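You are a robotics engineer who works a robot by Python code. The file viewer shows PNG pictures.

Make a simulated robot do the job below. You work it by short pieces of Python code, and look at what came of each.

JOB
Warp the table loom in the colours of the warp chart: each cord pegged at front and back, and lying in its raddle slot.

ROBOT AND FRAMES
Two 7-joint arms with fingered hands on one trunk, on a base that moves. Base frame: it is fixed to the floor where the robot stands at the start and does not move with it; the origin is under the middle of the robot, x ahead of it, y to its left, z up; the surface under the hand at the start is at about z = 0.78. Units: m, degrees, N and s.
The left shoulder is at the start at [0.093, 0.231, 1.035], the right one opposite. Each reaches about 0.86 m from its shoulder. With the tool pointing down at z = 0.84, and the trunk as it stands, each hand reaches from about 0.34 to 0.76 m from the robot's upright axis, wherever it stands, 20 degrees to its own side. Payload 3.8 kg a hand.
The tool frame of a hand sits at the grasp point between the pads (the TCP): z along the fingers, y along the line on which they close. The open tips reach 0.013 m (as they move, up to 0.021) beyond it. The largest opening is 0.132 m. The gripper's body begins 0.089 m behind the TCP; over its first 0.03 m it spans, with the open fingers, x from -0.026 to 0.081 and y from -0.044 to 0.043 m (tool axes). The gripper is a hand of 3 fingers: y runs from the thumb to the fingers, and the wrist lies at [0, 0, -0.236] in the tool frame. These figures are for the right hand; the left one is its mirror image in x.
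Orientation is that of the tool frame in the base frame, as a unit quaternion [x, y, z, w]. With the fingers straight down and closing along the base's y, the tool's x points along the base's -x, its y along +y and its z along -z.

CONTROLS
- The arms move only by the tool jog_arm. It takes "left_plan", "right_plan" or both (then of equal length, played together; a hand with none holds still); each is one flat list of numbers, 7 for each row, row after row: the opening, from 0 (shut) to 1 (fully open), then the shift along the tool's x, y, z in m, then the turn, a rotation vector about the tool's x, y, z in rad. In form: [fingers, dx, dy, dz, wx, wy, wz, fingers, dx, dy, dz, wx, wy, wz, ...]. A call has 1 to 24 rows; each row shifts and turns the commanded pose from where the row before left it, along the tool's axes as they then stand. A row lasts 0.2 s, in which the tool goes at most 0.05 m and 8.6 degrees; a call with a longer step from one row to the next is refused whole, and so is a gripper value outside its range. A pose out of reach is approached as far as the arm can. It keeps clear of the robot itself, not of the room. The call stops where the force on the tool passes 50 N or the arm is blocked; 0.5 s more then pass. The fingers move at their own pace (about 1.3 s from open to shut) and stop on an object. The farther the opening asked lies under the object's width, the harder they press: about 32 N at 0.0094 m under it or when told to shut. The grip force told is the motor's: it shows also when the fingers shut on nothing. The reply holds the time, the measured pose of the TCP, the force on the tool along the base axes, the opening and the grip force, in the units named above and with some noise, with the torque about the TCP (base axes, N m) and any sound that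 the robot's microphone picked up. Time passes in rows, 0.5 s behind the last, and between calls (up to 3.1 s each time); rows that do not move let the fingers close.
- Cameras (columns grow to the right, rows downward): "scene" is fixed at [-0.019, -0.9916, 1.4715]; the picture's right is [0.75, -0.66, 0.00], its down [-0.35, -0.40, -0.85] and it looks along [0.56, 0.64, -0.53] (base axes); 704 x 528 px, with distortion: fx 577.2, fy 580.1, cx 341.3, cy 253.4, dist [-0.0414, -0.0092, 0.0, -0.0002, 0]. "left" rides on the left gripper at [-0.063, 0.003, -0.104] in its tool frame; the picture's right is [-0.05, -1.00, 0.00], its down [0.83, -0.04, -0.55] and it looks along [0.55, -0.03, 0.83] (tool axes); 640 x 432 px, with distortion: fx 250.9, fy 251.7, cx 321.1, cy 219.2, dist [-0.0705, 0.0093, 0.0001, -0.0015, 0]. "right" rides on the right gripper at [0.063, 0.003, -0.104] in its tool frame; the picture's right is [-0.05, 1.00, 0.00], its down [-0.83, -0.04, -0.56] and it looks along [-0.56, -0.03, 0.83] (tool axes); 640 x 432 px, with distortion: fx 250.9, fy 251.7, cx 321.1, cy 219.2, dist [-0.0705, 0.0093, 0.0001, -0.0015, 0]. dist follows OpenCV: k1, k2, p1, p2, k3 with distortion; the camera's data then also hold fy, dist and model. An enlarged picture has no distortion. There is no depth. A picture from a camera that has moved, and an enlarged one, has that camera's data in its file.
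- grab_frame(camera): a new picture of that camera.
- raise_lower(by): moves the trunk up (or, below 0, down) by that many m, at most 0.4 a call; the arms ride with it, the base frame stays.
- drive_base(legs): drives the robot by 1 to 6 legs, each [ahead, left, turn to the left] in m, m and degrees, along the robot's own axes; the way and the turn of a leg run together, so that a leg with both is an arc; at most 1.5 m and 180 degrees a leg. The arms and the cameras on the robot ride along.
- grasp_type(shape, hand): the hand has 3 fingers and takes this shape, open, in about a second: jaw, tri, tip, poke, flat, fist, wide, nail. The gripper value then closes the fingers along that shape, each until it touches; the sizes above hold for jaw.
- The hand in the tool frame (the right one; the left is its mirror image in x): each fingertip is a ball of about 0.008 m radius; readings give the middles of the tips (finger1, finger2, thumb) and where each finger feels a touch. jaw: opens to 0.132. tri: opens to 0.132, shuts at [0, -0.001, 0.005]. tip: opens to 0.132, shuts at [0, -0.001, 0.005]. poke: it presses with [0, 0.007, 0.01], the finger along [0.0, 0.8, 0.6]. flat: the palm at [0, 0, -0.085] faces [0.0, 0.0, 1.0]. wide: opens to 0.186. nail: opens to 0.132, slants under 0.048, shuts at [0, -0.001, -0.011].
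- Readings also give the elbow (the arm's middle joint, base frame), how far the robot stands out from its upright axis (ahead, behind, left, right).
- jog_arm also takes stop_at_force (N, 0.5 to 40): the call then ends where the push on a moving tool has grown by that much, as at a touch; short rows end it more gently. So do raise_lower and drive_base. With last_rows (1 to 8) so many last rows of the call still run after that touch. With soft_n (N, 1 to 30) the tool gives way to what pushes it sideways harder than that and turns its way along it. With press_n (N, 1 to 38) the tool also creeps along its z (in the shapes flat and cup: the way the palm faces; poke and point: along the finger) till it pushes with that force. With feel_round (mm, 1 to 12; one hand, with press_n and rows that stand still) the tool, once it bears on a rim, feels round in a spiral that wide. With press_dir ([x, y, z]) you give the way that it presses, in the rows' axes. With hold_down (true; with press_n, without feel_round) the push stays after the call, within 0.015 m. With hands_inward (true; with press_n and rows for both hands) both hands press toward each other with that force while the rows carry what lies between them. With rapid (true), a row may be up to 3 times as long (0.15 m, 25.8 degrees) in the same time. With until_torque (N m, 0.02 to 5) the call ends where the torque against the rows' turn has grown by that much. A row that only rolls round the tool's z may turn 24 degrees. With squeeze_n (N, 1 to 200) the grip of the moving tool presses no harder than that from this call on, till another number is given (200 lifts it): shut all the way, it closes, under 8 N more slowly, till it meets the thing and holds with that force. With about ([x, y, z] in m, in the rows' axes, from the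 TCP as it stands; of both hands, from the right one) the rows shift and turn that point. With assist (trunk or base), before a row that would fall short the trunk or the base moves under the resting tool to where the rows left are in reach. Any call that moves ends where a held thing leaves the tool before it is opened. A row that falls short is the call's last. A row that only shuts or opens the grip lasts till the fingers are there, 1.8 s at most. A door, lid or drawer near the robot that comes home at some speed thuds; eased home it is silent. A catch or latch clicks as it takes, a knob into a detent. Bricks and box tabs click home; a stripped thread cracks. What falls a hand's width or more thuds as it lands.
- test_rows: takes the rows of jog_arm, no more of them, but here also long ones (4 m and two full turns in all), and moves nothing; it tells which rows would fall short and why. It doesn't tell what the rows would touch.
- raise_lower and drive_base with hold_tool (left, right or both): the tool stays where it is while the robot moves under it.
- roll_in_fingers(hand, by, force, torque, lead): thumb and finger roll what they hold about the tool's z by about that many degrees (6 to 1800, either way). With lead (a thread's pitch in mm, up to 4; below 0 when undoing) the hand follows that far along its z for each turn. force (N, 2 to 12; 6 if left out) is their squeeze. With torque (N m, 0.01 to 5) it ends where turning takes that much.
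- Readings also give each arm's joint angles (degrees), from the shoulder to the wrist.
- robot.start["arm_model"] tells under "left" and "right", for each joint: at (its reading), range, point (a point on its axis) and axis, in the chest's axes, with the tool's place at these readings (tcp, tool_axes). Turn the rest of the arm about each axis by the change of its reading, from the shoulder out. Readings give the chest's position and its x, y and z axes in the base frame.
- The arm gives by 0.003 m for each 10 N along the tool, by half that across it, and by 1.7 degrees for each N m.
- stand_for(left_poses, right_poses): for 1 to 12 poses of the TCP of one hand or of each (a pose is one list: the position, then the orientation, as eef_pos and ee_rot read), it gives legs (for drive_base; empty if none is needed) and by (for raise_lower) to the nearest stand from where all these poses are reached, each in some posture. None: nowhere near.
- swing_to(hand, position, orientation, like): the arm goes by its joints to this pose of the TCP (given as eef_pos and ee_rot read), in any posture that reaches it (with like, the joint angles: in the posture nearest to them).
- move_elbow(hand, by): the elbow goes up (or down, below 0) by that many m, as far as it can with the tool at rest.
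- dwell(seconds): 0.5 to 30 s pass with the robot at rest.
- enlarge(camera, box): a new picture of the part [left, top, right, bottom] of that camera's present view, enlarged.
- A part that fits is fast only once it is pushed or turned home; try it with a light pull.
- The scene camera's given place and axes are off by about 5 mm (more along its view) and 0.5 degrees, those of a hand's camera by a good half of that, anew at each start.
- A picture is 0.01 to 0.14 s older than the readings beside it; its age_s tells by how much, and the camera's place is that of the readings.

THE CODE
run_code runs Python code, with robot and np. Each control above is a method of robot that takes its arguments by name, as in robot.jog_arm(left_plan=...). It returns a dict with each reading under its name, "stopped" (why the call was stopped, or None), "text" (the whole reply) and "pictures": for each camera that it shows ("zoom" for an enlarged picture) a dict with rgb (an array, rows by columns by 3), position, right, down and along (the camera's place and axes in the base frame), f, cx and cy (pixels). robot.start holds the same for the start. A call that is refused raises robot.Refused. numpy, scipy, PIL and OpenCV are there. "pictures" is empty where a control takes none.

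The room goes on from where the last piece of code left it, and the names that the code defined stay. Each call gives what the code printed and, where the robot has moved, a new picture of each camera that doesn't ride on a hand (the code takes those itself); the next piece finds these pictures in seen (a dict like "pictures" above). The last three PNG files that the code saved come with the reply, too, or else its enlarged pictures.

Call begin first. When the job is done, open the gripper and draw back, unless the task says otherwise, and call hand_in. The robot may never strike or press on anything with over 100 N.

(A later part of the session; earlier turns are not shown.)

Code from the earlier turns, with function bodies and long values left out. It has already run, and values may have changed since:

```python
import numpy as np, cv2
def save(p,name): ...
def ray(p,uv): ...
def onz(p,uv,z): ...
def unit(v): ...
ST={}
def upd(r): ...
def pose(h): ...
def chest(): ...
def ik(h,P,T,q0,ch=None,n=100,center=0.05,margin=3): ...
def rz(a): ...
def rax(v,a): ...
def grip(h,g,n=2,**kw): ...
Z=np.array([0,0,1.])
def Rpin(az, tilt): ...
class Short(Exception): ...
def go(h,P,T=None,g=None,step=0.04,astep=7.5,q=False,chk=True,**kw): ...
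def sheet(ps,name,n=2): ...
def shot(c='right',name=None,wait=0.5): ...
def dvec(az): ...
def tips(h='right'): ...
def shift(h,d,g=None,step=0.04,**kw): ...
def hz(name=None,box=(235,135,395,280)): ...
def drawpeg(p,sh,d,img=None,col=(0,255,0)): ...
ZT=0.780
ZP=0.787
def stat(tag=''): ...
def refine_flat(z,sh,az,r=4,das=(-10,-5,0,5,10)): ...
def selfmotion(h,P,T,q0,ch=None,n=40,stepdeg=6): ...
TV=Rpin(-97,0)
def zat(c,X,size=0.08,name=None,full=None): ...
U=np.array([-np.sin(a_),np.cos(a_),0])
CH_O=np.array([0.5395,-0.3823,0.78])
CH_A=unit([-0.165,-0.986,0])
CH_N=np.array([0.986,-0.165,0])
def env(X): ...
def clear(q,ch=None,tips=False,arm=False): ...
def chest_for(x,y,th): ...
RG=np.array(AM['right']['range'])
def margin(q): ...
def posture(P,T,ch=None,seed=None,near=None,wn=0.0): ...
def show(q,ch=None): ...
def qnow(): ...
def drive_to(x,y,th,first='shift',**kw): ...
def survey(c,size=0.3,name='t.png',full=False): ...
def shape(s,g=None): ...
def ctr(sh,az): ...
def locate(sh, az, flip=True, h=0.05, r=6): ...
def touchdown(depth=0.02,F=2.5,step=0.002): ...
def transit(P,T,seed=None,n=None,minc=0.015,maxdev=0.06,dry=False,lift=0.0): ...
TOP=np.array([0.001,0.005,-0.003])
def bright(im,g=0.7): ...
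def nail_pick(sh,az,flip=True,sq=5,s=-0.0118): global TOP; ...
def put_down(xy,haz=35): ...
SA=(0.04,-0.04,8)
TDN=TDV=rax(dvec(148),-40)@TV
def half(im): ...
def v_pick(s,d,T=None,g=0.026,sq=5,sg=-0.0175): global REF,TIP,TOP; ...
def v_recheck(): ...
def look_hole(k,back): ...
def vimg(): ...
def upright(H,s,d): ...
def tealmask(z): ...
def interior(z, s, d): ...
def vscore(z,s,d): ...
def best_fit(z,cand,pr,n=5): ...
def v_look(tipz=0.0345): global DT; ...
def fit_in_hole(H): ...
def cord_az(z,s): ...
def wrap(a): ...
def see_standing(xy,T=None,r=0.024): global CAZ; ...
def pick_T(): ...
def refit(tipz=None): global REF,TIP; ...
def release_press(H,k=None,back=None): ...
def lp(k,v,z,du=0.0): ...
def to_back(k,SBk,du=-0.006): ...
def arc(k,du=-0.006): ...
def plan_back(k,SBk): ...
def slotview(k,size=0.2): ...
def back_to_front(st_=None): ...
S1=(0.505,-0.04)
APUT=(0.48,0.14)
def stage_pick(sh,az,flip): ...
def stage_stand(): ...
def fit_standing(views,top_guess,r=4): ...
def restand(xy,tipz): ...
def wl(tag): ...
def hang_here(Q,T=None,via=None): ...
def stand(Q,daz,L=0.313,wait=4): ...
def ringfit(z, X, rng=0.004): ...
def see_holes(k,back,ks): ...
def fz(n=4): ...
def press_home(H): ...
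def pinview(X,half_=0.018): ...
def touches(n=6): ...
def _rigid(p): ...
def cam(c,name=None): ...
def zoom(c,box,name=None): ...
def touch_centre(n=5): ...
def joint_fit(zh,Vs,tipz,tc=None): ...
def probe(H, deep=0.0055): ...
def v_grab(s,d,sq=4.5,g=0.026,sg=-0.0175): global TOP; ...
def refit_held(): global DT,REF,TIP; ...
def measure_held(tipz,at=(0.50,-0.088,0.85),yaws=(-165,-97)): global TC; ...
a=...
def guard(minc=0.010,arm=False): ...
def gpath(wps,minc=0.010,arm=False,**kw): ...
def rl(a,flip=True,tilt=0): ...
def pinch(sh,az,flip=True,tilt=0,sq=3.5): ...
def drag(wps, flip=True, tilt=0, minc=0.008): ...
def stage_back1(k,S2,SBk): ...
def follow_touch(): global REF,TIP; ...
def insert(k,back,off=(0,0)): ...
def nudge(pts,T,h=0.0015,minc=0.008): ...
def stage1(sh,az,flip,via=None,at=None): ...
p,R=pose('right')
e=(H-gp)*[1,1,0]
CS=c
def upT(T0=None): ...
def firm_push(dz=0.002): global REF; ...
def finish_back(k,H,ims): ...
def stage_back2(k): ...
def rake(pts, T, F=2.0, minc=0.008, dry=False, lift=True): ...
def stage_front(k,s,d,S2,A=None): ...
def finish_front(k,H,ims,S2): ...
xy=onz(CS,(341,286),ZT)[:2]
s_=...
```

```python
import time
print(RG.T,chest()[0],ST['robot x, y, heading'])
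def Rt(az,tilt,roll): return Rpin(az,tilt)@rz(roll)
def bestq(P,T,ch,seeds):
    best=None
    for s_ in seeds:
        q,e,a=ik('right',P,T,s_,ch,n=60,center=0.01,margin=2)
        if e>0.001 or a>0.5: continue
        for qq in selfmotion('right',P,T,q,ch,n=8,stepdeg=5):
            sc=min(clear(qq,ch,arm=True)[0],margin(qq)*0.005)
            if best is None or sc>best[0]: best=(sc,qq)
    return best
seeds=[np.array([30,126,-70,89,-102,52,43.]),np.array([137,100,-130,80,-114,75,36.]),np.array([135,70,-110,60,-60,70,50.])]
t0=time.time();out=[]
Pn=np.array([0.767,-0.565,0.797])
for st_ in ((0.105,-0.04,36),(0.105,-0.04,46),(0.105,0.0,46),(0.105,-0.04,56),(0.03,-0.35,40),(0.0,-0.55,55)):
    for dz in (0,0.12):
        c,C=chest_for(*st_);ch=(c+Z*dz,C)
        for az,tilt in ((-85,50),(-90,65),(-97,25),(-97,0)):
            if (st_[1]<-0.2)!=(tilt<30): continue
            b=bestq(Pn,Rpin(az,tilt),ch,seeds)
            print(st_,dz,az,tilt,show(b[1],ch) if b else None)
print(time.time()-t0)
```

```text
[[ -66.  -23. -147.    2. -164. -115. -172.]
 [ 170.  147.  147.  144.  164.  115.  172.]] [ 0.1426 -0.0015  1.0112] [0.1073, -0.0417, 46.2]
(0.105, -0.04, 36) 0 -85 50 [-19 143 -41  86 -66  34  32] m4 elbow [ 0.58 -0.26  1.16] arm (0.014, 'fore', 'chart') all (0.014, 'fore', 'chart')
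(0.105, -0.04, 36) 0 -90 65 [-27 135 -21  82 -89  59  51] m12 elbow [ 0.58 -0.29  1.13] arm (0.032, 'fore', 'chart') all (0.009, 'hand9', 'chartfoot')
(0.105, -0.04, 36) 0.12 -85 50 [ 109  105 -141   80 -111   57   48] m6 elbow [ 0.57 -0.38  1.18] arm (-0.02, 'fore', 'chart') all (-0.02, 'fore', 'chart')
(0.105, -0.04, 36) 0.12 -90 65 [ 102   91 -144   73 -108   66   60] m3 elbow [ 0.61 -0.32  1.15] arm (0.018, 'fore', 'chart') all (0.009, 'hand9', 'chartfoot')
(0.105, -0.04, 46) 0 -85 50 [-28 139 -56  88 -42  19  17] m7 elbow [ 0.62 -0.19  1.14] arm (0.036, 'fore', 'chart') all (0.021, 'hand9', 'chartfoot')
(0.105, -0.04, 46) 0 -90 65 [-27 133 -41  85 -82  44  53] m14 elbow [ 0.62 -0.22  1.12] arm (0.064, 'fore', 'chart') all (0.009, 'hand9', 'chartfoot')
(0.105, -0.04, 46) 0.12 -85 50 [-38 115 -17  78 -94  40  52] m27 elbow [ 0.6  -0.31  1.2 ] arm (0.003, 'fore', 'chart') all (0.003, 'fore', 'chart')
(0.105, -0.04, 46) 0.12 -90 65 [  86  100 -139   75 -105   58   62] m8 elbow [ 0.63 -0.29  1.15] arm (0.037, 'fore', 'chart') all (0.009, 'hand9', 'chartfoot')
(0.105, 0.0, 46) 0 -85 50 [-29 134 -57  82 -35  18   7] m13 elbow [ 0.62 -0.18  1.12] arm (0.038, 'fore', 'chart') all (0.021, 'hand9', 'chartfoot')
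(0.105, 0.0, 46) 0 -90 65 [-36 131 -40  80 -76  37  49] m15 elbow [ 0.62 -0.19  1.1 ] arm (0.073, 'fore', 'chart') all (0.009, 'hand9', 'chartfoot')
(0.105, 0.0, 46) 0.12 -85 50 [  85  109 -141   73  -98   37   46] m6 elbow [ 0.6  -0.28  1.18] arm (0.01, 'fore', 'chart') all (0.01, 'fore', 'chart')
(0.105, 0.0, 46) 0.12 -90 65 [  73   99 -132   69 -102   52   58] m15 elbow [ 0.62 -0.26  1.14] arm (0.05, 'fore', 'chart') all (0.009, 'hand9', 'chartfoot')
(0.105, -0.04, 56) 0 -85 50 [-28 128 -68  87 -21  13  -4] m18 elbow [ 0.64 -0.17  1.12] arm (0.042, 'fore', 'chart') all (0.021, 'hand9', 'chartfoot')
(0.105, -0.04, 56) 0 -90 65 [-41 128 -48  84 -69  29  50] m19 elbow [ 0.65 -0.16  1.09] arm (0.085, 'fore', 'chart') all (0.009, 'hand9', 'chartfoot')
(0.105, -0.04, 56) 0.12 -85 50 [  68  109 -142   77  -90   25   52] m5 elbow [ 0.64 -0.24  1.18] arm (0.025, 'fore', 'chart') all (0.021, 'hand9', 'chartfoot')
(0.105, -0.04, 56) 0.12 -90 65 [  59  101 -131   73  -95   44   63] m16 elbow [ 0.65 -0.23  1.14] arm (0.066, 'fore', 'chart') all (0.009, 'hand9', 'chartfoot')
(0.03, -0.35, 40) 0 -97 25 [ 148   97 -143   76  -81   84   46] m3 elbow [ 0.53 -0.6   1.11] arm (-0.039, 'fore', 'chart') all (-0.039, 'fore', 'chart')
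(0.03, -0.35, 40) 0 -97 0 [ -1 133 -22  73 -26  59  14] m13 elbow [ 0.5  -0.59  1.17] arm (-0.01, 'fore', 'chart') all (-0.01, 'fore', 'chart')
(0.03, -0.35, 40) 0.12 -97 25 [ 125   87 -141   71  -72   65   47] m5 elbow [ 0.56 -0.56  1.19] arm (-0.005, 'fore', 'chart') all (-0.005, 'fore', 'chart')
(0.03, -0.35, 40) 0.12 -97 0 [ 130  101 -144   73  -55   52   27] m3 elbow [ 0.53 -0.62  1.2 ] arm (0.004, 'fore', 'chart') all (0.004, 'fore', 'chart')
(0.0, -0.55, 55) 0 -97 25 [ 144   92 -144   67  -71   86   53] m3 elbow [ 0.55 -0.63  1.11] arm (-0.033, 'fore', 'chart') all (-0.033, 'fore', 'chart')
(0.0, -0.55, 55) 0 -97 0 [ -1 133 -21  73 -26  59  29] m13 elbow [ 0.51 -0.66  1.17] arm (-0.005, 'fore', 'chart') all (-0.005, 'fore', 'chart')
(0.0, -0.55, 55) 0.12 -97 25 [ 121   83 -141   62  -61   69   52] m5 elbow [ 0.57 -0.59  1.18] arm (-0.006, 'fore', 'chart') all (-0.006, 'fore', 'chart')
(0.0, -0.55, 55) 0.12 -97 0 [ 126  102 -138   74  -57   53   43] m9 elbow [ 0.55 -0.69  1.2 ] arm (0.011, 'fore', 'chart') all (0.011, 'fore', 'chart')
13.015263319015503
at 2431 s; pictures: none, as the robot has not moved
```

```python
ch=chest_for(0.105,-0.04,52)
QL=np.array([-28,133,-55,87,-55,25,30.])
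def Rt(az,tilt,roll): return Rpin(az,tilt)@rz(-roll)
print('up in tool',Rt(-90,52,20).T@Z)
for P,T in (([0.78,-0.10,0.96],rax(U,-10)@TV),([0.77,-0.22,0.95],Rpin(-90,20)),([0.78,-0.33,0.92],Rpin(-92,40)),([0.78,-0.43,0.87],Rt(-95,52,10)),([0.775,-0.52,0.83],Rt(-95,55,18)),([0.768,-0.565,0.795],Rt(-95,55,18)),([0.78,-0.45,0.795],Rt(-95,52,18)),([0.77,-0.35,0.795],Rt(-90,40,18)),([0.74,-0.28,0.795],Rt(-90,25,15))):
    for sd in (QL,np.array([60,125,-70,90,-80,70,40.]),np.array([140,100,-120,90,-90,80,40.])):
        q=posture(np.array(P),T,ch,sd)
        if q is not None: print(P,show(q,ch))
    print()
```

```text
up in tool [ 0.7405  0.2695 -0.6157]
[0.78, -0.1, 0.96] [112 129 -67 104 -77  98  63] m17 elbow [ 0.56 -0.32  1.12] arm (0.105, 'upper', 'chart') all (0.075, 'hand10', 'backwall')
[0.78, -0.1, 0.96] [111 130 -67 104 -77  97  63] m17 elbow [ 0.56 -0.32  1.12] arm (0.107, 'upper', 'chart') all (0.075, 'hand10', 'backwall')
[0.78, -0.1, 0.96] [109 130 -66 104 -76  97  63] m17 elbow [ 0.56 -0.32  1.12] arm (0.11, 'upper', 'chart') all (0.075, 'hand10', 'backwall')

[0.77, -0.22, 0.95] [ 88 136 -62  98 -76 102  41] m10 elbow [ 0.53 -0.32  1.16] arm (0.131, 'fore', 'backwall') all (0.065, 'hand10', 'backwall')
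[0.77, -0.22, 0.95] [ 88 136 -63  98 -76 102  41] m11 elbow [ 0.53 -0.32  1.16] arm (0.131, 'fore', 'backwall') all (0.065, 'hand10', 'backwall')
[0.77, -0.22, 0.95] [ 88 136 -63  98 -76 102  41] m11 elbow [ 0.53 -0.32  1.16] arm (0.131, 'fore', 'backwall') all (0.065, 'hand10', 'backwall')

[0.78, -0.33, 0.92] [ 90 136 -78  98 -94 102  38] m10 elbow [ 0.53 -0.33  1.16] arm (0.114, 'fore', 'backwall') all (0.043, 'hand10', 'backwall')
[0.78, -0.33, 0.92] [ 95 136 -80  98 -96 104  38] m10 elbow [ 0.53 -0.33  1.15] arm (0.114, 'fore', 'chart') all (0.043, 'hand10', 'backwall')

[0.78, -0.43, 0.87] [ 64 135 -84  94 -93  81  31] m12 elbow [ 0.55 -0.29  1.18] arm (0.096, 'fore', 'backwall') all (0.031, 'hand10', 'backwall')
[0.78, -0.43, 0.87] [ 67 135 -85  94 -94  83  31] m12 elbow [ 0.55 -0.3   1.18] arm (0.095, 'fore', 'chart') all (0.031, 'hand10', 'backwall')
[0.78, -0.43, 0.87] [ 68 135 -86  94 -95  83  31] m12 elbow [ 0.55 -0.3   1.17] arm (0.094, 'fore', 'chart') all (0.031, 'hand10', 'backwall')

[0.775, -0.52, 0.83] [ 11 132 -72  86 -70  48  18] m15 elbow [ 0.6  -0.22  1.17] arm (0.075, 'fore', 'chart') all (0.029, 'hand10', 'backwall')
[0.775, -0.52, 0.83] [ 10 132 -72  86 -70  47  18] m15 elbow [ 0.6  -0.22  1.17] arm (0.075, 'fore', 'chart') all (0.029, 'hand10', 'backwall')
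[0.775, -0.52, 0.83] [ 23 130 -79  86 -77  52  20] m16 elbow [ 0.59 -0.24  1.17] arm (0.068, 'fore', 'chart') all (0.029, 'hand10', 'backwall')

[0.768, -0.565, 0.795] [-28 129 -55  79 -48  32   8] m17 elbow [ 0.63 -0.19  1.12] arm (0.063, 'fore', 'chart') all (0.012, 'hand10', 'table')
[0.768, -0.565, 0.795] [-22 128 -58  80 -53  34  11] m19 elbow [ 0.63 -0.2   1.12] arm (0.06, 'fore', 'chart') all (0.012, 'hand10', 'table')
[0.768, -0.565, 0.795] [ 26 124 -87  81 -78  47  20] m23 elbow [ 0.6  -0.26  1.14] arm (0.037, 'fore', 'chart') all (0.012, 'hand10', 'table')

[0.78, -0.45, 0.795] [ 48 127 -83  91 -90  68  29] m20 elbow [ 0.59 -0.27  1.15] arm (0.089, 'fore', 'chart') all (0.015, 'hand10', 'table')
[0.78, -0.45, 0.795] [ 50 127 -84  91 -90  68  29] m20 elbow [ 0.59 -0.27  1.15] arm (0.088, 'fore', 'chart') all (0.015, 'hand10', 'table')
[0.78, -0.45, 0.795] [ 49 127 -84  91 -90  68  29] m20 elbow [ 0.59 -0.27  1.15] arm (0.088, 'fore', 'chart') all (0.015, 'hand10', 'table')

[0.77, -0.35, 0.795] [ 68 132 -84 104 -91  74  31] m15 elbow [ 0.56 -0.29  1.17] arm (0.078, 'fore', 'raddle') all (0.025, 'hand10', 'table')
[0.77, -0.35, 0.795] [ 71 132 -86 104 -92  75  31] m15 elbow [ 0.56 -0.3   1.16] arm (0.078, 'fore', 'raddle') all (0.025, 'hand10', 'table')
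[0.77, -0.35, 0.795] [ 72 132 -87 104 -92  75  31] m15 elbow [ 0.56 -0.3   1.16] arm (0.078, 'fore', 'raddle') all (0.025, 'hand10', 'table')

[0.74, -0.28, 0.795] [ 82 138 -88 112 -84  74  34] m9 elbow [ 0.53 -0.32  1.17] arm (0.095, 'fore', 'raddle') all (0.029, 'hand5', 'raddle')
[0.74, -0.28, 0.795] [ 86 138 -90 112 -86  75  34] m9 elbow [ 0.53 -0.33  1.16] arm (0.095, 'fore', 'raddle') all (0.029, 'hand5', 'raddle')
[0.74, -0.28, 0.795] [ 82 138 -88 112 -84  74  34] m9 elbow [ 0.53 -0.32  1.17] arm (0.095, 'fore', 'raddle') all (0.029, 'hand5', 'raddle')
at 2431 s; pictures: none, as the robot has not moved
```

```python
grip('right',0.3)
transit([0.78,-0.02,0.96],rax(U,-10)@TV)
drive_to(0.105,-0.04,52,first='turn',hold_tool='right');guard()
transit([0.78,-0.10,0.96],rax(U,-10)@TV,seed=np.array([112,129,-67,104,-77,98,63.]))
transit([0.77,-0.22,0.95],Rpin(-90,20),seed=qnow())
transit([0.78,-0.33,0.92],Rpin(-92,40),seed=qnow());print(show(qnow()))
transit([0.78,-0.41,0.885],Rt(-95,52,8),seed=qnow());print(show(qnow()))
z=survey([0.76,-0.54],0.30,full=True);save(bright(z['rgb']),'a.png');Z1=z
```

```text
base [0.1073, -0.0436, 52.2] chest z 1.0111
[ 91 136 -78  99 -94 103  39] m10 elbow [ 0.53 -0.33  1.15] arm (0.114, 'fore', 'backwall') all (0.043, 'hand10', 'backwall')
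[ 72 135 -83  96 -96  89  34] m11 elbow [ 0.55 -0.31  1.17] arm (0.098, 'fore', 'backwall') all (0.033, 'hand10', 'backwall')
at 2441 s; pictures: scene, t.png, a.png
```

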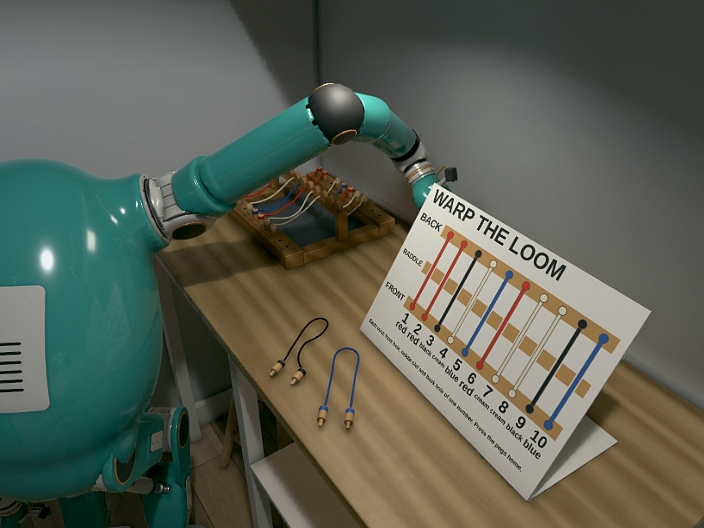

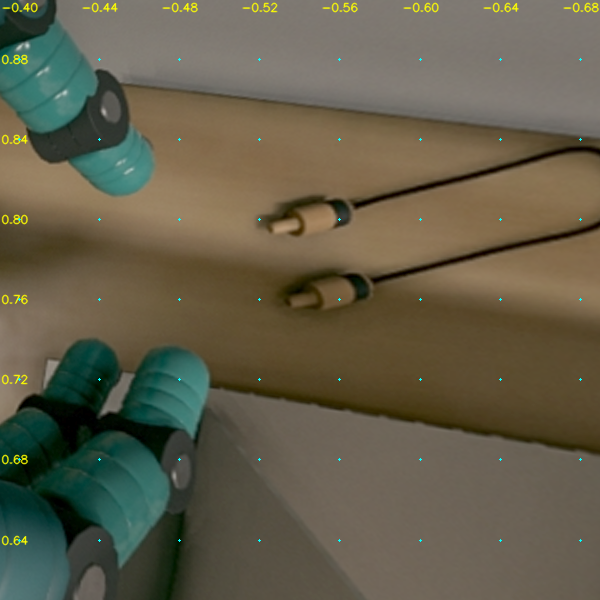

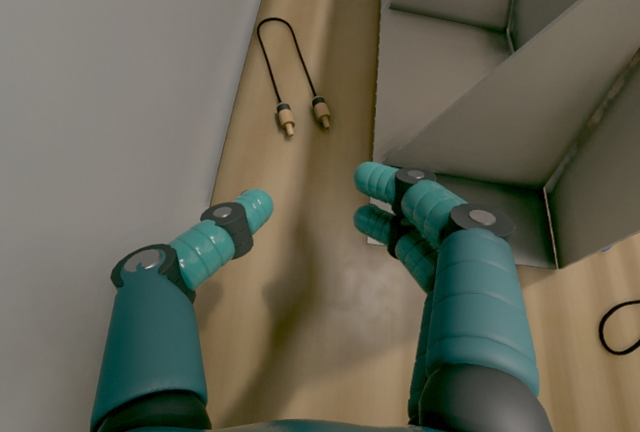

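```python
G0=onz(Z1,(383,153),0.782);G1=onz(Z1,(545,190),0.782);print(G0,G1,unit(G1-G0),CH_N)
for uv in ((383,153),(450,103),(520,50),(582,2),(556,172),(600,105),(636,52)):
    o,dr=ray(Z1,uv);X=o+dr*((G0-o)@CH_A)/(dr@CH_A);print(uv,X.round(3),((X-CH_O)@CH_N).round(3))
print([onz(Z1,uv,0.78).round(3) for uv in ((212,205),(235,105),(260,5))])
```

```text
[ 0.7021 -0.5075  0.782 ] [ 0.5246 -0.4651  0.782 ] [-0.9726  0.2323  0.    ] [ 0.986 -0.165  0.   ]
(383, 153) [ 0.702 -0.507  0.782] 0.181
(450, 103) [ 0.673 -0.503  0.858] 0.152
(520, 50) [ 0.656 -0.5    0.907] 0.134
(582, 2) [ 0.646 -0.498  0.936] 0.124
(556, 172) [ 0.524 -0.478  0.799] 0.0
(600, 105) [ 0.573 -0.486  0.883] 0.05
(636, 52) [ 0.593 -0.489  0.92 ] 0.071
[array([ 0.868, -0.455,  0.78 ]), array([ 0.855, -0.57 ,  0.78 ]), array([ 0.837, -0.742,  0.78 ])]
at 2441 s; pictures: none, as the robot has not moved
```

```python
src='''
_env0=env if '_env0' not in globals() else _env0
def env(X):
    D=_env0(X);d=X-CH_O;a=d@CH_A;n=d@CH_N;h=X[:,2]-0.78
    D['brace']=np.hypot(np.maximum(np.abs(a-0.093)-0.006,0),np.maximum(0,np.maximum((n-0.183+0.37*h)/1.066,(0.576*h-n)/1.154)))
    D['backwall']=D['backwall']-0.012*(X[:,1]<-0.35)
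    return D
'''
exec(src);open('lib37.py','w').write(src)
grip('right',0.2)
TB=Rt(-92,55,18)
for P in ([0.775,-0.47,0.855],[0.770,-0.515,0.835],[0.767,-0.545,0.822]):
    q=posture(np.array(P),TB,None,qnow(),qnow(),0.05);print(show(q))
    transit(P,TB,seed=qnow(),minc=0.008,maxdev=0.012);guard(0.008)
print(show(qnow()))
sh=np.array([0.762,-0.551,ZP]);A=shot();z=zat('right',ctr(sh,102),0.075,None,A)
sh,az,sc=refine_flat(z,sh,102,7,(-12,-8,-4,0,4,8,12));print(sh,az,sc);sheet([drawpeg(z,sh,dvec(az),bright(z['rgb'])),bright(A['rgb'])],'a.png');print(ST['right_fingertips'])
```

```text
[ 51 135 -85  96 -92  69  25] m11 elbow [ 0.56 -0.27  1.19] arm (0.085, 'fore', 'chart') all (0.025, 'hand10', 'backwall')
[ 21 134 -78  92 -79  48  23] m13 elbow [ 0.59 -0.23  1.18] arm (0.07, 'fore', 'chart') all (0.025, 'hand10', 'backwall')
[ -3 133 -70  88 -65  35  17] m14 elbow [ 0.61 -0.2   1.16] arm (0.061, 'fore', 'chart') all (0.021, 'hand9', 'brace')
[ -3 133 -70  88 -65  35  17] m14 elbow [ 0.61 -0.2   1.16] arm (0.06, 'fore', 'chart') all (0.022, 'hand9', 'brace')
[ 0.7614 -0.5452  0.787 ] 104.81681591322177 0.78
[[0.0126, 0.0209, 0.0055], [-0.0121, 0.0213, 0.0047], [0.0, -0.022, 0.0036]]
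at 2447 s; pictures: scene, a.png
```

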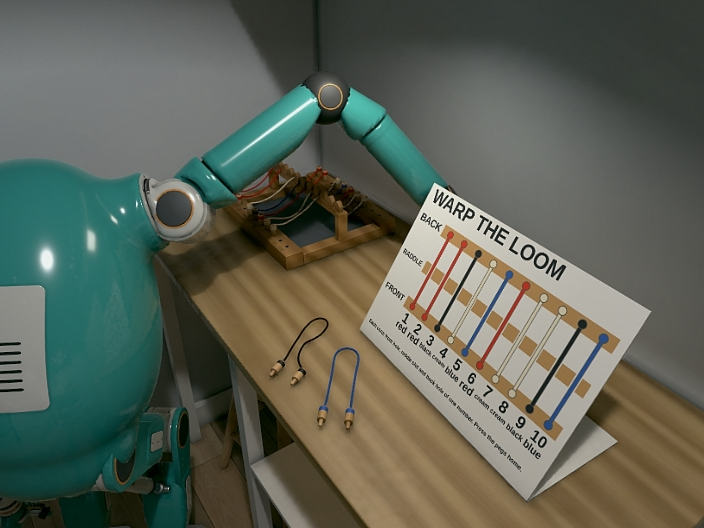

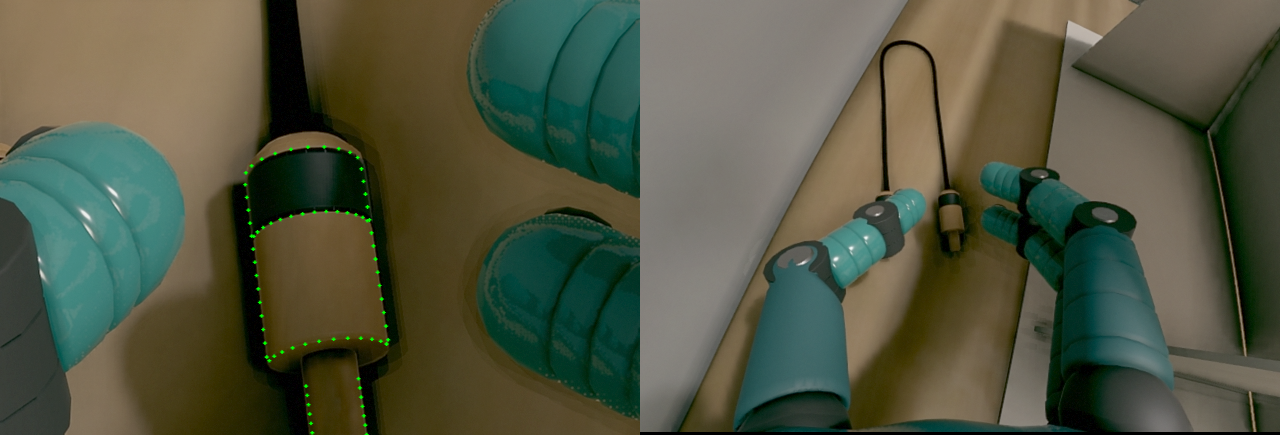

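```python
OM=np.array([-0.006,0,0.0045]);TB=Rt(-86,55,18);cN=ctr(sh,az);dN=dvec(az)
def at_pinch(xy,z,T): return np.array([xy[0],xy[1],z])-T@OM
grip('right',0.17)
P0=at_pinch(cN+dN*0.042,ZT+0.028,TB);P1=at_pinch(cN,ZT+0.009,TB)
for P in (P0,P1): print(show(posture(P,TB,None,qnow(),qnow(),0.05)))
transit(P0,TB,seed=qnow(),minc=0.008,maxdev=0.012)
touchdown(0.024,2.5);print('tips',(tips()[:,2]-ZT).round(4),ST['right_touch'],ST['stopped']);guard(0.006)
shift('right',[0,0,0.0015]);upd(robot.dwell(seconds=0.5))
A=shot();z=zat('right',ctr(sh,az),0.075,None,A);sh,az,sc=refine_flat(z,sh,az,3,(-4,0,4));print(sh,az,sc);cN=ctr(sh,az)
p,R=pose('right');e=(cN-(p+R@OM))*[1,1,0];print(e)
shift('right',e,step=0.004,stop_at_force=4);print(ST['stopped'],show(qnow()),(tips()[:,2]-ZT).round(4))
sheet([bright(hz(box=(220,110,420,290))['rgb']),bright(shot()['rgb'])],'a.png')
```

```text
[ 15 135 -77 100 -89  39  33] m11 elbow [ 0.59 -0.22  1.19] arm (0.065, 'fore', 'chart') all (0.007, 'hand9', 'brace')
[-17 132 -63  91 -71  24  25] m14 elbow [ 0.63 -0.19  1.14] arm (0.055, 'fore', 'chart') all (0.014, 'hand9', 'brace')
Traceback (most recent call last):
  File "code199", line 6, in <module>
    transit(P0,TB,seed=qnow(),minc=0.008,maxdev=0.012)
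    ~~~~~~~^^^^^^^^^^^^^^^^^^^^^^^^^^^^^^^^^^^^^^^^^^^
Short: transit unsafe (0.007, 'hand9', 'brace', np.float64(0.0)) 0.000 [ 15 135 -77 100 -89  39  33] m11 elbow [ 0.59 -0.22  1.19] arm (0.065, 'fore', 'chart') all (0.007, 'hand9', 'brace')
at 2448 s; pictures: scene
```

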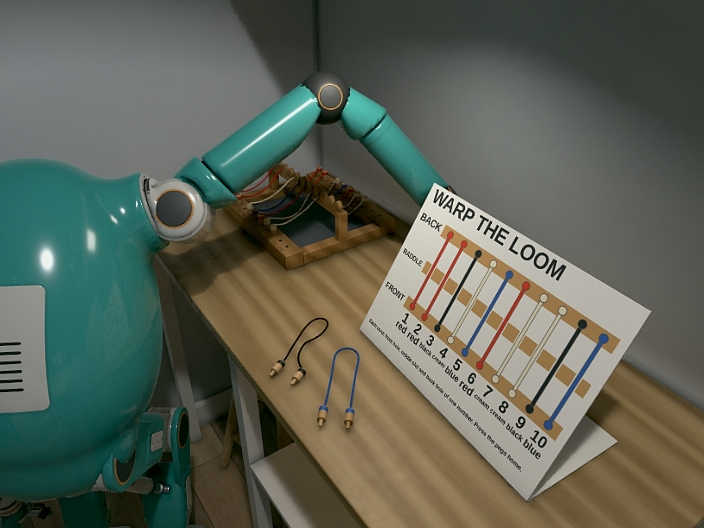

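```python
TB=Rt(-93,55,18)
P0=at_pinch((0.7605,-0.522),ZT+0.028,TB);P1=at_pinch(cN,ZT+0.009,TB)
for P in (P0,P1): print(show(posture(P,TB,None,qnow(),qnow(),0.05)))
transit(P0,TB,seed=qnow(),minc=0.010,maxdev=0.012)
touchdown(0.024,2.5);print('tips',(tips()[:,2]-ZT).round(4),ST['right_touch'],ST['stopped']);guard(0.006)
shift('right',[0,0,0.0015]);upd(robot.dwell(seconds=0.5))
A=shot();z=zat('right',ctr(sh,az),0.075,None,A);sh,az,sc=refine_flat(z,sh,az,3,(-4,0,4));print(sh,az,sc);cN=ctr(sh,az)
a=bright(A['rgb'])
p,R=pose('right');e=(cN-(p+R@OM))*[1,1,0];print(e)
shift('right',e,step=0.004,stop_at_force=4);print(ST['stopped'],show(qnow()),(tips()[:,2]-ZT).round(4))
sheet([a,bright(hz(box=(220,110,420,290))['rgb'])],'a.png')
```

```text
[  0 134 -68  91 -70  40  22] m13 elbow [ 0.61 -0.2   1.17] arm (0.076, 'fore', 'chart') all (0.016, 'hand9', 'brace')
[ -8 128 -65  85 -66  35  19] m18 elbow [ 0.62 -0.21  1.14] arm (0.057, 'fore', 'chart') all (0.014, 'hand10', 'table')
Traceback (most recent call last):
  File "code200", line 4, in <module>
    transit(P0,TB,seed=qnow(),minc=0.010,maxdev=0.012)
    ~~~~~~~^^^^^^^^^^^^^^^^^^^^^^^^^^^^^^^^^^^^^^^^^^^
Short: transit unsafe (0.007, 'tips', 'table', np.float64(0.12)) 0.000 [  0 134 -68  91 -70  40  22] m13 elbow [ 0.61 -0.2   1.17] arm (0.076, 'fore', 'chart') all (0.016, 'hand9', 'brace')
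at 2448 s; pictures: none, as the robot has not moved
```

```python
go('right',P0,TB,step=0.008,q=True,stop_at_force=4);guard(0.008)
touchdown(0.024,2.5);print('tips',(tips()[:,2]-ZT).round(4),ST['right_touch'],ST['stopped']);guard(0.006)
shift('right',[0,0,0.0015]);upd(robot.dwell(seconds=0.5))
A=shot();z=zat('right',ctr(sh,az),0.075,None,A);sh,az,sc=refine_flat(z,sh,az,3,(-4,0,4));print(sh,az,sc);cN=ctr(sh,az)
a=bright(A['rgb'])
p,R=pose('right');e=(cN-(p+R@OM))*[1,1,0];print(e)
shift('right',e,step=0.004,stop_at_force=4);print(ST['stopped'],show(qnow()),(tips()[:,2]-ZT).round(4))
sheet([a,bright(hz(box=(220,110,420,290))['rgb'])],'a.png')
```

```text
tips [0.0295 0.0101 0.011 ] [None, None, [-0.0052, -0.0225, 0.0147]] stopped in row 12 (right hand): the force on the tool changed by as much as was asked; the commanded pose now lies on the row's line, as far along as the tool got
[ 0.7607 -0.5457  0.787 ] 104.98822389567506 0.69
[ 0.0035 -0.0346 -0.    ]
None [ -6 129 -67  85 -66  36  19] m18 elbow [ 0.62 -0.21  1.14] arm (0.054, 'fore', 'chart') all (0.016, 'hand9', 'brace') [0.0323 0.013  0.0132]
at 2456 s; pictures: scene, a.png
```

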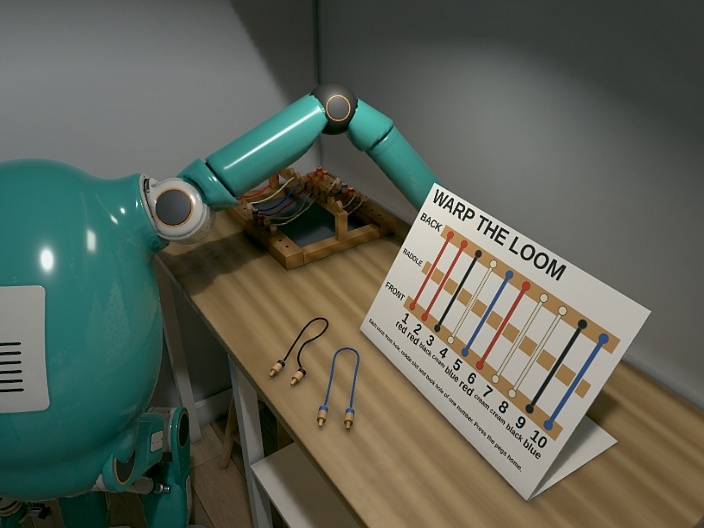

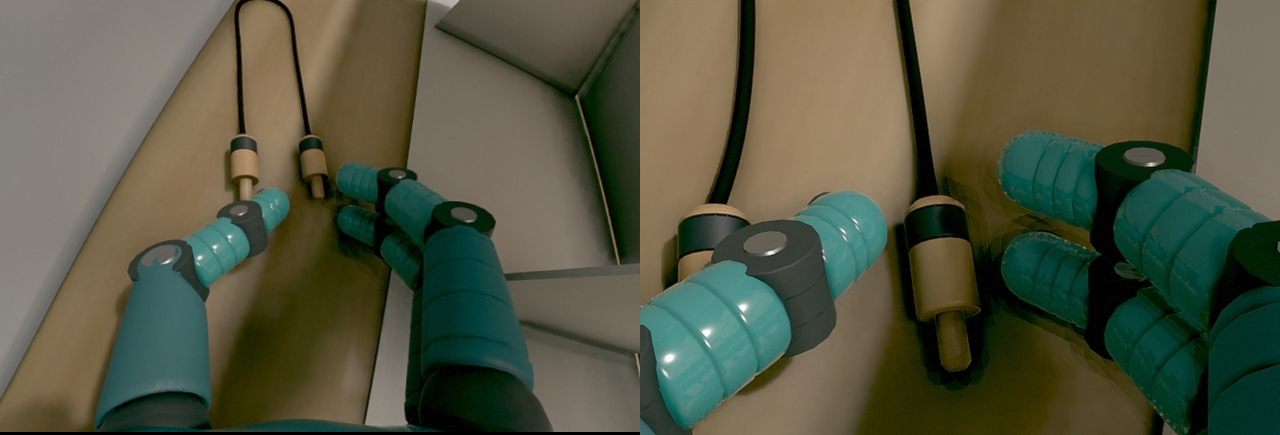

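```python
def rel(): 
    t=tips()-cN;return np.c_[t@dN,t@np.cross(Z,dN),t[:,2]+0.007].round(4)
dN=dvec(az);print(rel())
touchdown(0.005,2.0,0.001);shift('right',[0,0,0.0003]);print(rel())
grip('right',0.02,squeeze_n=3);stat('pinch');print(rel())
a=bright(hz(box=(220,110,420,290))['rgb'])
shift('right',[0,0,0.0006]);r=shift('right',[0.003,0.05,0],step=0.006,stop_at_force=6);stat('pulled');guard(0.008)
sheet([a,bright(hz(box=(220,110,420,290))['rgb'])],'a.png')
```

```text
[[-0.0098  0.0165  0.0323]
 [ 0.0057  0.0194  0.013 ]
 [-0.0064 -0.0213  0.0132]]
[[-0.0113  0.0191  0.0299]
 [ 0.0043  0.022   0.0106]
 [-0.0077 -0.0179  0.0113]]
pinch p [ 0.764  -0.5589  0.7987] F [0.6, -0.1, 0.4] w 0.0062 gf 3.1 tipz [0.0283 0.0095 0.0134] touch [None, [-0.0104, 0.0064, 0.0059], [-0.0037, -0.0052, 0.0061]] 
[[-0.0116  0.0089  0.0283]
 [ 0.0023  0.0156  0.0095]
 [-0.0065 -0.0086  0.0134]]
pulled p [ 0.7689 -0.5066  0.7998] F [-0.5, -0.5, 2.7] w 0.0055 gf 3.3 tipz [0.0294 0.0104 0.0145] touch [None, [-0.0117, 0.0047, 0.0073], [-0.0043, -0.0049, 0.0065]]
at 2462 s; pictures: scene, a.png
```

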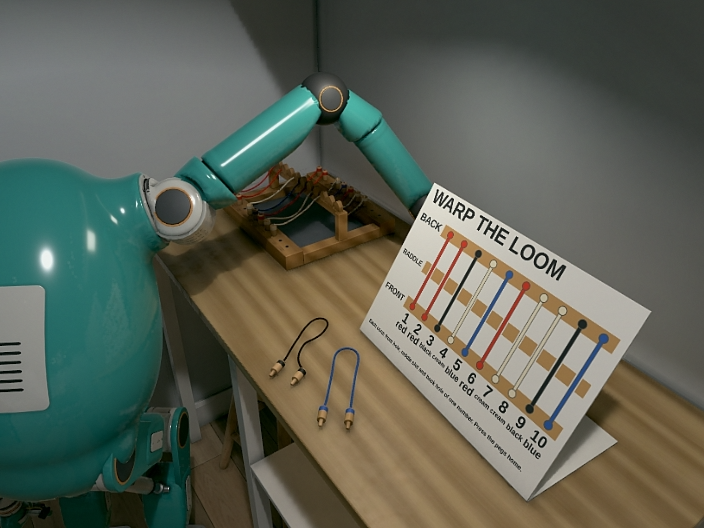

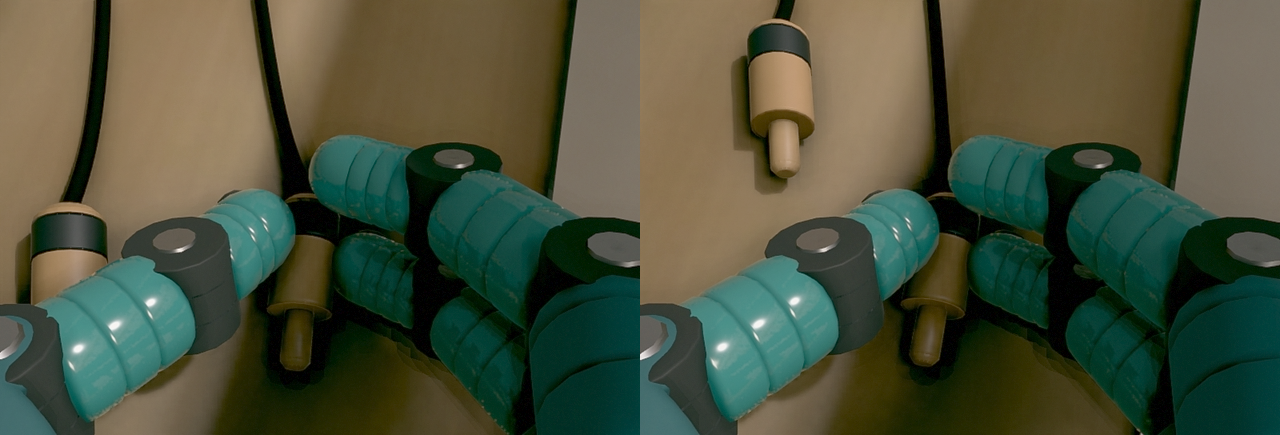

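```python
for xy,T in (((0.775,-0.44),Rt(-93,54,18)),((0.772,-0.37),Rt(-92,46,18)),((0.755,-0.31),Rt(-88,34,18)),((0.735,-0.28),Rt(-85,24,18))):
    p,R=pose('right');zc=(p+R@OM)[2];zt=ZT+0.0108
    go('right',at_pinch(xy,zc+0.5*(zt-zc),T),T,step=0.008,astep=3,q=True,chk=False,stop_at_force=7);stat('d');guard(0.008)
    if ST['stopped']: break
print(show(qnow()))
a=bright(shot()['rgb'])
grip('right',0.2);shift('right',[0,0,0.04],step=0.012);grip('right',0.4)
transit([0.76,-0.33,0.90],Rpin(-92,38),seed=qnow())
z=survey([0.76,-0.42],0.36,full=True);save(a,'a.png')
```

```text
d p [ 0.776  -0.4399  0.8007] F [-0.6, -0.2, 3.1] w 0.0055 gf 3.1 tipz [0.0301 0.0112 0.0154] touch [None, [-0.0106, 0.0051, 0.0072], [-0.0052, -0.0052, 0.0057]] 
d p [ 0.7746 -0.3705  0.7994] F [0.2, -0.8, 2.9] w 0.0055 gf 3.9 tipz [0.027 0.01  0.014] touch [None, [-0.0113, 0.006, 0.0073], [-0.0047, -0.005, 0.0069]] 
d p [ 0.7584 -0.3118  0.7984] F [0.4, -0.3, 3.7] w 0.0055 gf 3.2 tipz [0.0231 0.0094 0.0129] touch [None, [-0.0111, 0.0065, 0.0078], [-0.0042, -0.0048, 0.0061]] 
d p [ 0.7369 -0.2848  0.7984] F [0.8, -1.5, 5.6] w 0.0058 gf 3.1 tipz [0.0206 0.0101 0.0131] touch [None, [-0.0108, 0.0064, 0.0075], [-0.0045, -0.0046, 0.0069]] 
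[ 35 146 -66 114 -61  45  17] m0 elbow [ 0.54 -0.22  1.24] arm (0.058, 'upper', 'shelf') all (0.033, 'hand5', 'raddle')
Traceback (most recent call last):
  File "code203", line 8, in <module>
    transit([0.76,-0.33,0.90],Rpin(-92,38),seed=qnow())
    ~~~~~~~^^^^^^^^^^^^^^^^^^^^^^^^^^^^^^^^^^^^^^^^^^^^
Short: no posture for [0.76, -0.33, 0.9]
at 2478 s; pictures: scene
```

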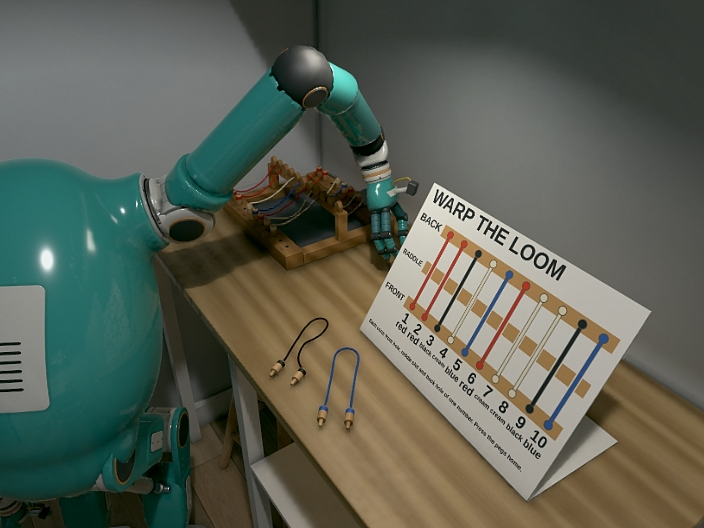

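```python
print(show(qnow()),pose('right')[0])
sd=np.array([88,136,-62,98,-76,102,41.])
transit([0.77,-0.26,0.88],Rpin(-90,20),seed=sd,dry=True)
transit([0.77,-0.26,0.88],Rpin(-90,20),seed=sd);print(show(qnow()))
for th in (42,32,22):
    drive_to(0.105,-0.04,th,first='turn',hold_tool='right');print(show(qnow()));guard(0.015)
```

```text
[ 57 147 -72 114 -69  61  19] m0 elbow [ 0.51 -0.28  1.23] arm (0.071, 'upper', 'shelf') all (0.044, 'hand5', 'raddle') [ 0.7367 -0.2842  0.8362]
[ 57 147 -72 114 -69  61  19] m0 elbow [ 0.51 -0.28  1.23] arm (0.071, 'upper', 'shelf') all (0.044, 'hand5', 'raddle') [ 0.03 -0.4  -0.92]
[100 138 -82 103 -82  94  41] m9 elbow [ 0.53 -0.35  1.14] arm (0.109, 'fore', 'chart') all (0.06, 'hand10', 'backwall') [ 0.   -0.34 -0.94]
(0.034, 'tips', 'table', np.float64(0.0)) 0.0031720217522021614
[ 95 138 -80 102 -80  91  40] m8 elbow [ 0.52 -0.34  1.15] arm (0.116, 'fore', 'chart') all (0.06, 'hand10', 'backwall')
base [0.1009, -0.0456, 41.9] chest z 1.0113
[ 92 122 -66 100 -83  98  45] m17 elbow [ 0.54 -0.37  1.12] arm (0.086, 'fore', 'chart') all (0.061, 'hand10', 'backwall')
base [0.1077, -0.0342, 31.4] chest z 1.0103
[ 95 104 -57  96 -90 108  47] m7 elbow [ 0.56 -0.39  1.08] arm (0.059, 'fore', 'chart') all (0.059, 'fore', 'chart')
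base [0.1046, -0.0471, 22.5] chest z 1.0099
[103  84 -56  87 -98 115  47] m0 elbow [ 0.56 -0.39  1.05] arm (0.042, 'fore', 'chart') all (0.042, 'fore', 'chart')
at 2487 s; pictures: scene
```

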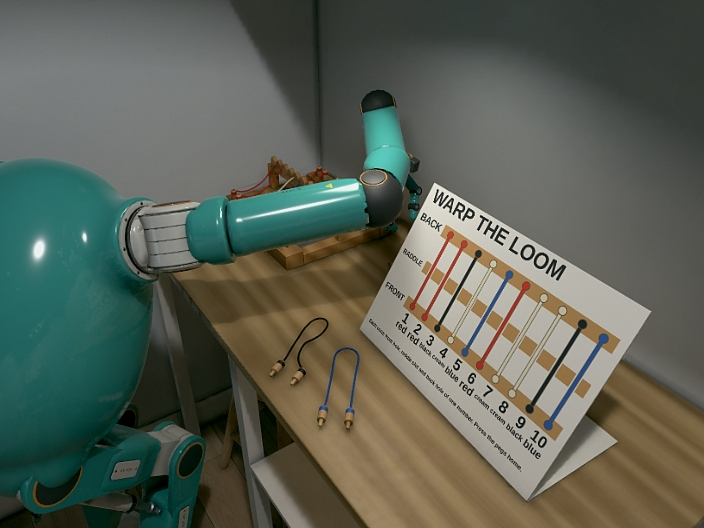

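```python
sd=np.array([150,90,-118,95,-95,100,35.])
transit([0.76,-0.30,0.89],Rpin(-88,30),seed=sd);print(show(qnow()))
grip('right',0.7)
z=survey([0.74,-0.42],0.40,full=True)
```

```text
[ 148   87 -120   91  -88  101   46] m14 elbow [ 0.54 -0.38  1.14] arm (0.09, 'fore', 'chart') all (0.068, 'hand10', 'backwall')
at 2491 s; pictures: scene, t.png
```

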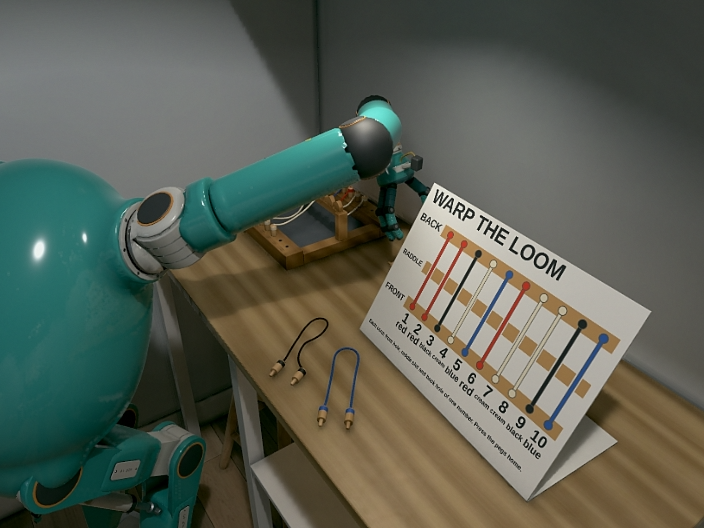

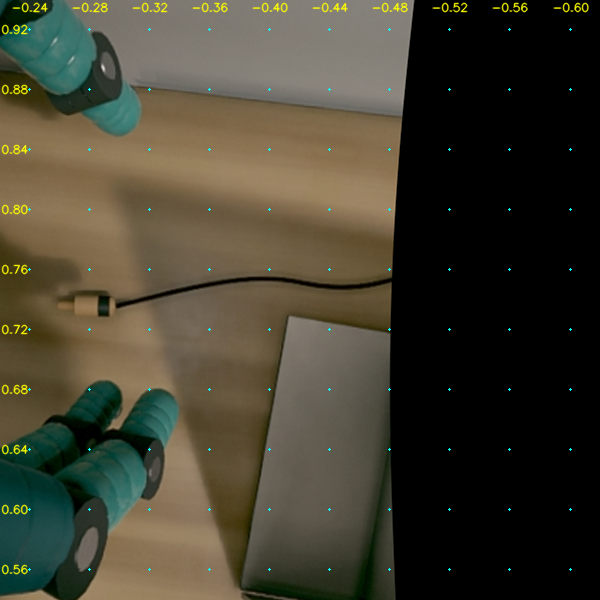

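```python
for st_ in ((0.06,-0.04,12),SA):
    ch=chest_for(*st_);print(st_)
    print(show(posture(np.array([0.736,-0.282,0.78]),Rpin(-90,0),ch),ch))
    for P,T in (([0.745,-0.27,0.92],Rpin(-90,0)),([0.75,-0.25,1.0],Rpin(0,35)),([0.75,-0.23,1.08],Rpin(10,45)),([0.68,-0.20,1.10],Rpin(20,48)),([0.58,-0.195,1.10],TDN),([0.505,-0.17,1.12],TDN)):
        print(P,show(posture(np.array(P),T,ch),ch))
```

```text
(0.06, -0.04, 12)
[ 135   75 -121   75  -63   69   30] m26 elbow [ 0.48 -0.4   1.11] arm (0.044, 'fore', 'chart') all (0.032, 'hand10', 'table')
[0.745, -0.27, 0.92] [ 145   74 -114   65  -63   89   28] m24 elbow [ 0.47 -0.38  1.15] arm (0.101, 'fore', 'chart') all (0.069, 'hand6', 'chart')
[0.75, -0.25, 1.0] [136  91 -83 101 -97  80 -37] m33 elbow [ 0.42 -0.46  1.12] arm (0.131, 'fore', 'shelf') all (0.094, 'hand9', 'chart')
[0.75, -0.23, 1.08] [134  92 -70 101 -98  79 -47] m36 elbow [ 0.41 -0.47  1.13] arm (0.085, 'fore', 'shelf') all (0.063, 'hand0', 'shelf')
[0.68, -0.2, 1.1] [139  99 -68 114 -91  77 -48] m30 elbow [ 0.38 -0.49  1.13] arm (0.084, 'fore', 'shelf') all (0.056, 'hand0', 'shelf')
[0.58, -0.195, 1.1] [136 107 -62 111 -57  80  64] m32 elbow [ 0.34 -0.52  1.12] arm (0.073, 'fore', 'shelf') all (0.038, 'hand0', 'shelf')
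[0.505, -0.17, 1.12] [146 108 -60 121 -54  83  77] m22 elbow [ 0.33 -0.52  1.12] arm (0.106, 'fore', 'shelf') all (0.079, 'hand0', 'shelf')
(0.04, -0.04, 8)
[ 131   65 -115   62  -61   73   25] m31 elbow [ 0.46 -0.38  1.09] arm (0.049, 'fore', 'chart') all (0.032, 'hand10', 'table')
[0.745, -0.27, 0.92] [ 143   61 -116   50  -57   89   20] m25 elbow [ 0.46 -0.35  1.14] arm (0.11, 'fore', 'chart') all (0.069, 'hand6', 'chart')
[0.75, -0.25, 1.0] [134  82 -80  92 -98  79 -41] m36 elbow [ 0.41 -0.45  1.12] arm (0.131, 'fore', 'shelf') all (0.094, 'hand9', 'chart')
[0.75, -0.23, 1.08] [136  84 -73  93 -98  76 -50] m33 elbow [ 0.39 -0.46  1.13] arm (0.084, 'fore', 'shelf') all (0.063, 'hand0', 'shelf')
[0.68, -0.2, 1.1] [135  90 -66 107 -93  76 -50] m34 elbow [ 0.37 -0.49  1.13] arm (0.084, 'fore', 'shelf') all (0.056, 'hand0', 'shelf')
[0.58, -0.195, 1.1] [138  99 -66 105 -59  78  61] m32 elbow [ 0.33 -0.51  1.13] arm (0.072, 'fore', 'shelf') all (0.038, 'hand0', 'shelf')
[0.505, -0.17, 1.12] [141 101 -59 116 -56  81  74] m27 elbow [ 0.31 -0.52  1.13] arm (0.107, 'fore', 'shelf') all (0.079, 'hand0', 'shelf')
at 2491 s; pictures: none, as the robot has not moved
```

```python
print('TDN',TDN.T.round(3),'\nTDV',TDV.T.round(3))
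ch=chest_for(*SA)
for P,T in (([0.745,-0.27,0.92],Rpin(-90,0)),([0.75,-0.25,1.0],rax(U,-30)@Rpin(-90,0)),([0.75,-0.25,1.0],TDN),([0.75,-0.23,1.07],TDN),([0.75,-0.23,1.07],rax(U,-45)@Rpin(-90,0)),([0.68,-0.20,1.08],TDN),([0.58,-0.195,1.09],TDN),([0.505,-0.17,1.11],TDN)):
    print(P,show(posture(np.array(P),T,ch),ch))
```

```text
TDN [[-0.01  -0.813 -0.583]
 [-0.94   0.206 -0.272]
 [ 0.341  0.545 -0.766]] 
TDV [[-0.01  -0.813 -0.583]
 [-0.94   0.206 -0.272]
 [ 0.341  0.545 -0.766]]
[0.745, -0.27, 0.92] [ 143   61 -116   50  -57   89   20] m25 elbow [ 0.46 -0.35  1.14] arm (0.11, 'fore', 'chart') all (0.069, 'hand6', 'chart')
[0.75, -0.25, 1.0] [136  77 -82  86 -96  85  46] m30 elbow [ 0.42 -0.43  1.13] arm (0.12, 'fore', 'shelf') all (0.089, 'hand6', 'chart')
[0.75, -0.25, 1.0] [132  86 -85  72 -53  68  29] m38 elbow [ 0.39 -0.47  1.11] arm (0.093, 'fore', 'chart') all (0.028, 'hand6', 'chart')
[0.75, -0.23, 1.07] [136  80 -78  64 -58  78  33] m33 elbow [ 0.41 -0.44  1.13] arm (0.081, 'fore', 'shelf') all (0.059, 'hand0', 'shelf')
[0.75, -0.23, 1.07] [ 140   78  -79   94 -107   85   54] m30 elbow [ 0.41 -0.43  1.14] arm (0.091, 'fore', 'shelf') all (0.073, 'hand0', 'shelf')
[0.68, -0.2, 1.08] [132  88 -68  86 -62  78  49] m37 elbow [ 0.38 -0.48  1.12] arm (0.074, 'fore', 'shelf') all (0.049, 'hand0', 'shelf')
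[0.58, -0.195, 1.09] [136 100 -66 107 -59  77  61] m33 elbow [ 0.32 -0.52  1.13] arm (0.08, 'fore', 'shelf') all (0.047, 'hand0', 'shelf')
[0.505, -0.17, 1.11] [146 102 -66 118 -56  79  73] m24 elbow [ 0.31 -0.52  1.13] arm (0.113, 'fore', 'shelf') all (0.084, 'hand0', 'shelf')
at 2491 s; pictures: none, as the robot has not moved
```

```python
chart0=cam('scene')['rgb']
grip('right',0.3)
transit([0.72,-0.27,0.88],Rpin(-90,0),seed=np.array([143,80,-116,90,-70,89,40.]))
drive_to(*SA,first='shift',hold_tool='right');guard(0.015)
transit([0.736,-0.282,0.86],Rpin(-90,0),seed=np.array([140,65,-118,60,-60,80,25.]));print(show(qnow()))
shape('nail',0.3);sh,az,sc,im=locate([0.736,-0.271],90,flip=True,h=0.04);print(show(qnow()))
if sc<0.55: save(im,'a.png');raise Short('poor peg fit')
im=nail_pick(sh,az,flip=True,sq=3);wl('picked')
R0=Rpin(-90,0)
gpath([([0.748,-0.27,0.92],R0),([0.755,-0.25,1.0],rax(U,-30)@R0),([0.755,-0.225,1.07],rax(U,-40)@R0)],minc=0.015,step=0.015,astep=5);wl('up')
a=bright(shot()['rgb'])
gpath([([0.68,-0.205,1.08],TDN),([0.58,-0.20,1.085],TDN),([0.505,-0.185,1.10],TDN),(np.array([0.50,-0.14,1.161])-TDN@TOP,TDN)],minc=0.015,step=0.012,astep=5);wl('hanging')
stand(S1,95,wait=6);put_down(APUT,-97)
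s,d,sc,im2=see_standing(S1,r=0.03)
sheet([a,np.hstack([np.vstack([im,im*0]),im2])],'a.png')
```

```text
base [0.0378, -0.0323, 8.4] chest z 1.0101
[ 136   66 -110   59  -63   84   24] m31 elbow [ 0.45 -0.38  1.12] arm (0.069, 'fore', 'chart') all (0.069, 'fore', 'chart')
peg [ 0.7351 -0.2703] 89.0 0.79
[ 133   66 -112   61  -62   78   25] m34 elbow [ 0.46 -0.38  1.1 ] arm (0.057, 'fore', 'chart') all (0.057, 'fore', 'chart')
nail [-1.6 -0.1  1.7] [0.0063 0.0068 0.0079] w 0.0117 3.2 None
picked t 2516.1 w 0.0117 gf 3.2 tips z [-0.0115, -0.0118, -0.0122]
up t 2521.4 w 0.0116 gf 3.1 tips z [-0.0115, -0.0118, -0.0122]
hanging t 2530.6 w 0.0116 gf 3.4 tips z [-0.0115, -0.0118, -0.0122]
stood t 2549.1 w 0.0116 gf 2.9 tips z [-0.0115, -0.0118, -0.0122]
standing [ 0.5055 -0.0454  0.792 ] [ 0.006  0.004 -1.   ] 0.98 cord az 104.0
at 2566 s; pictures: scene, a.png
```

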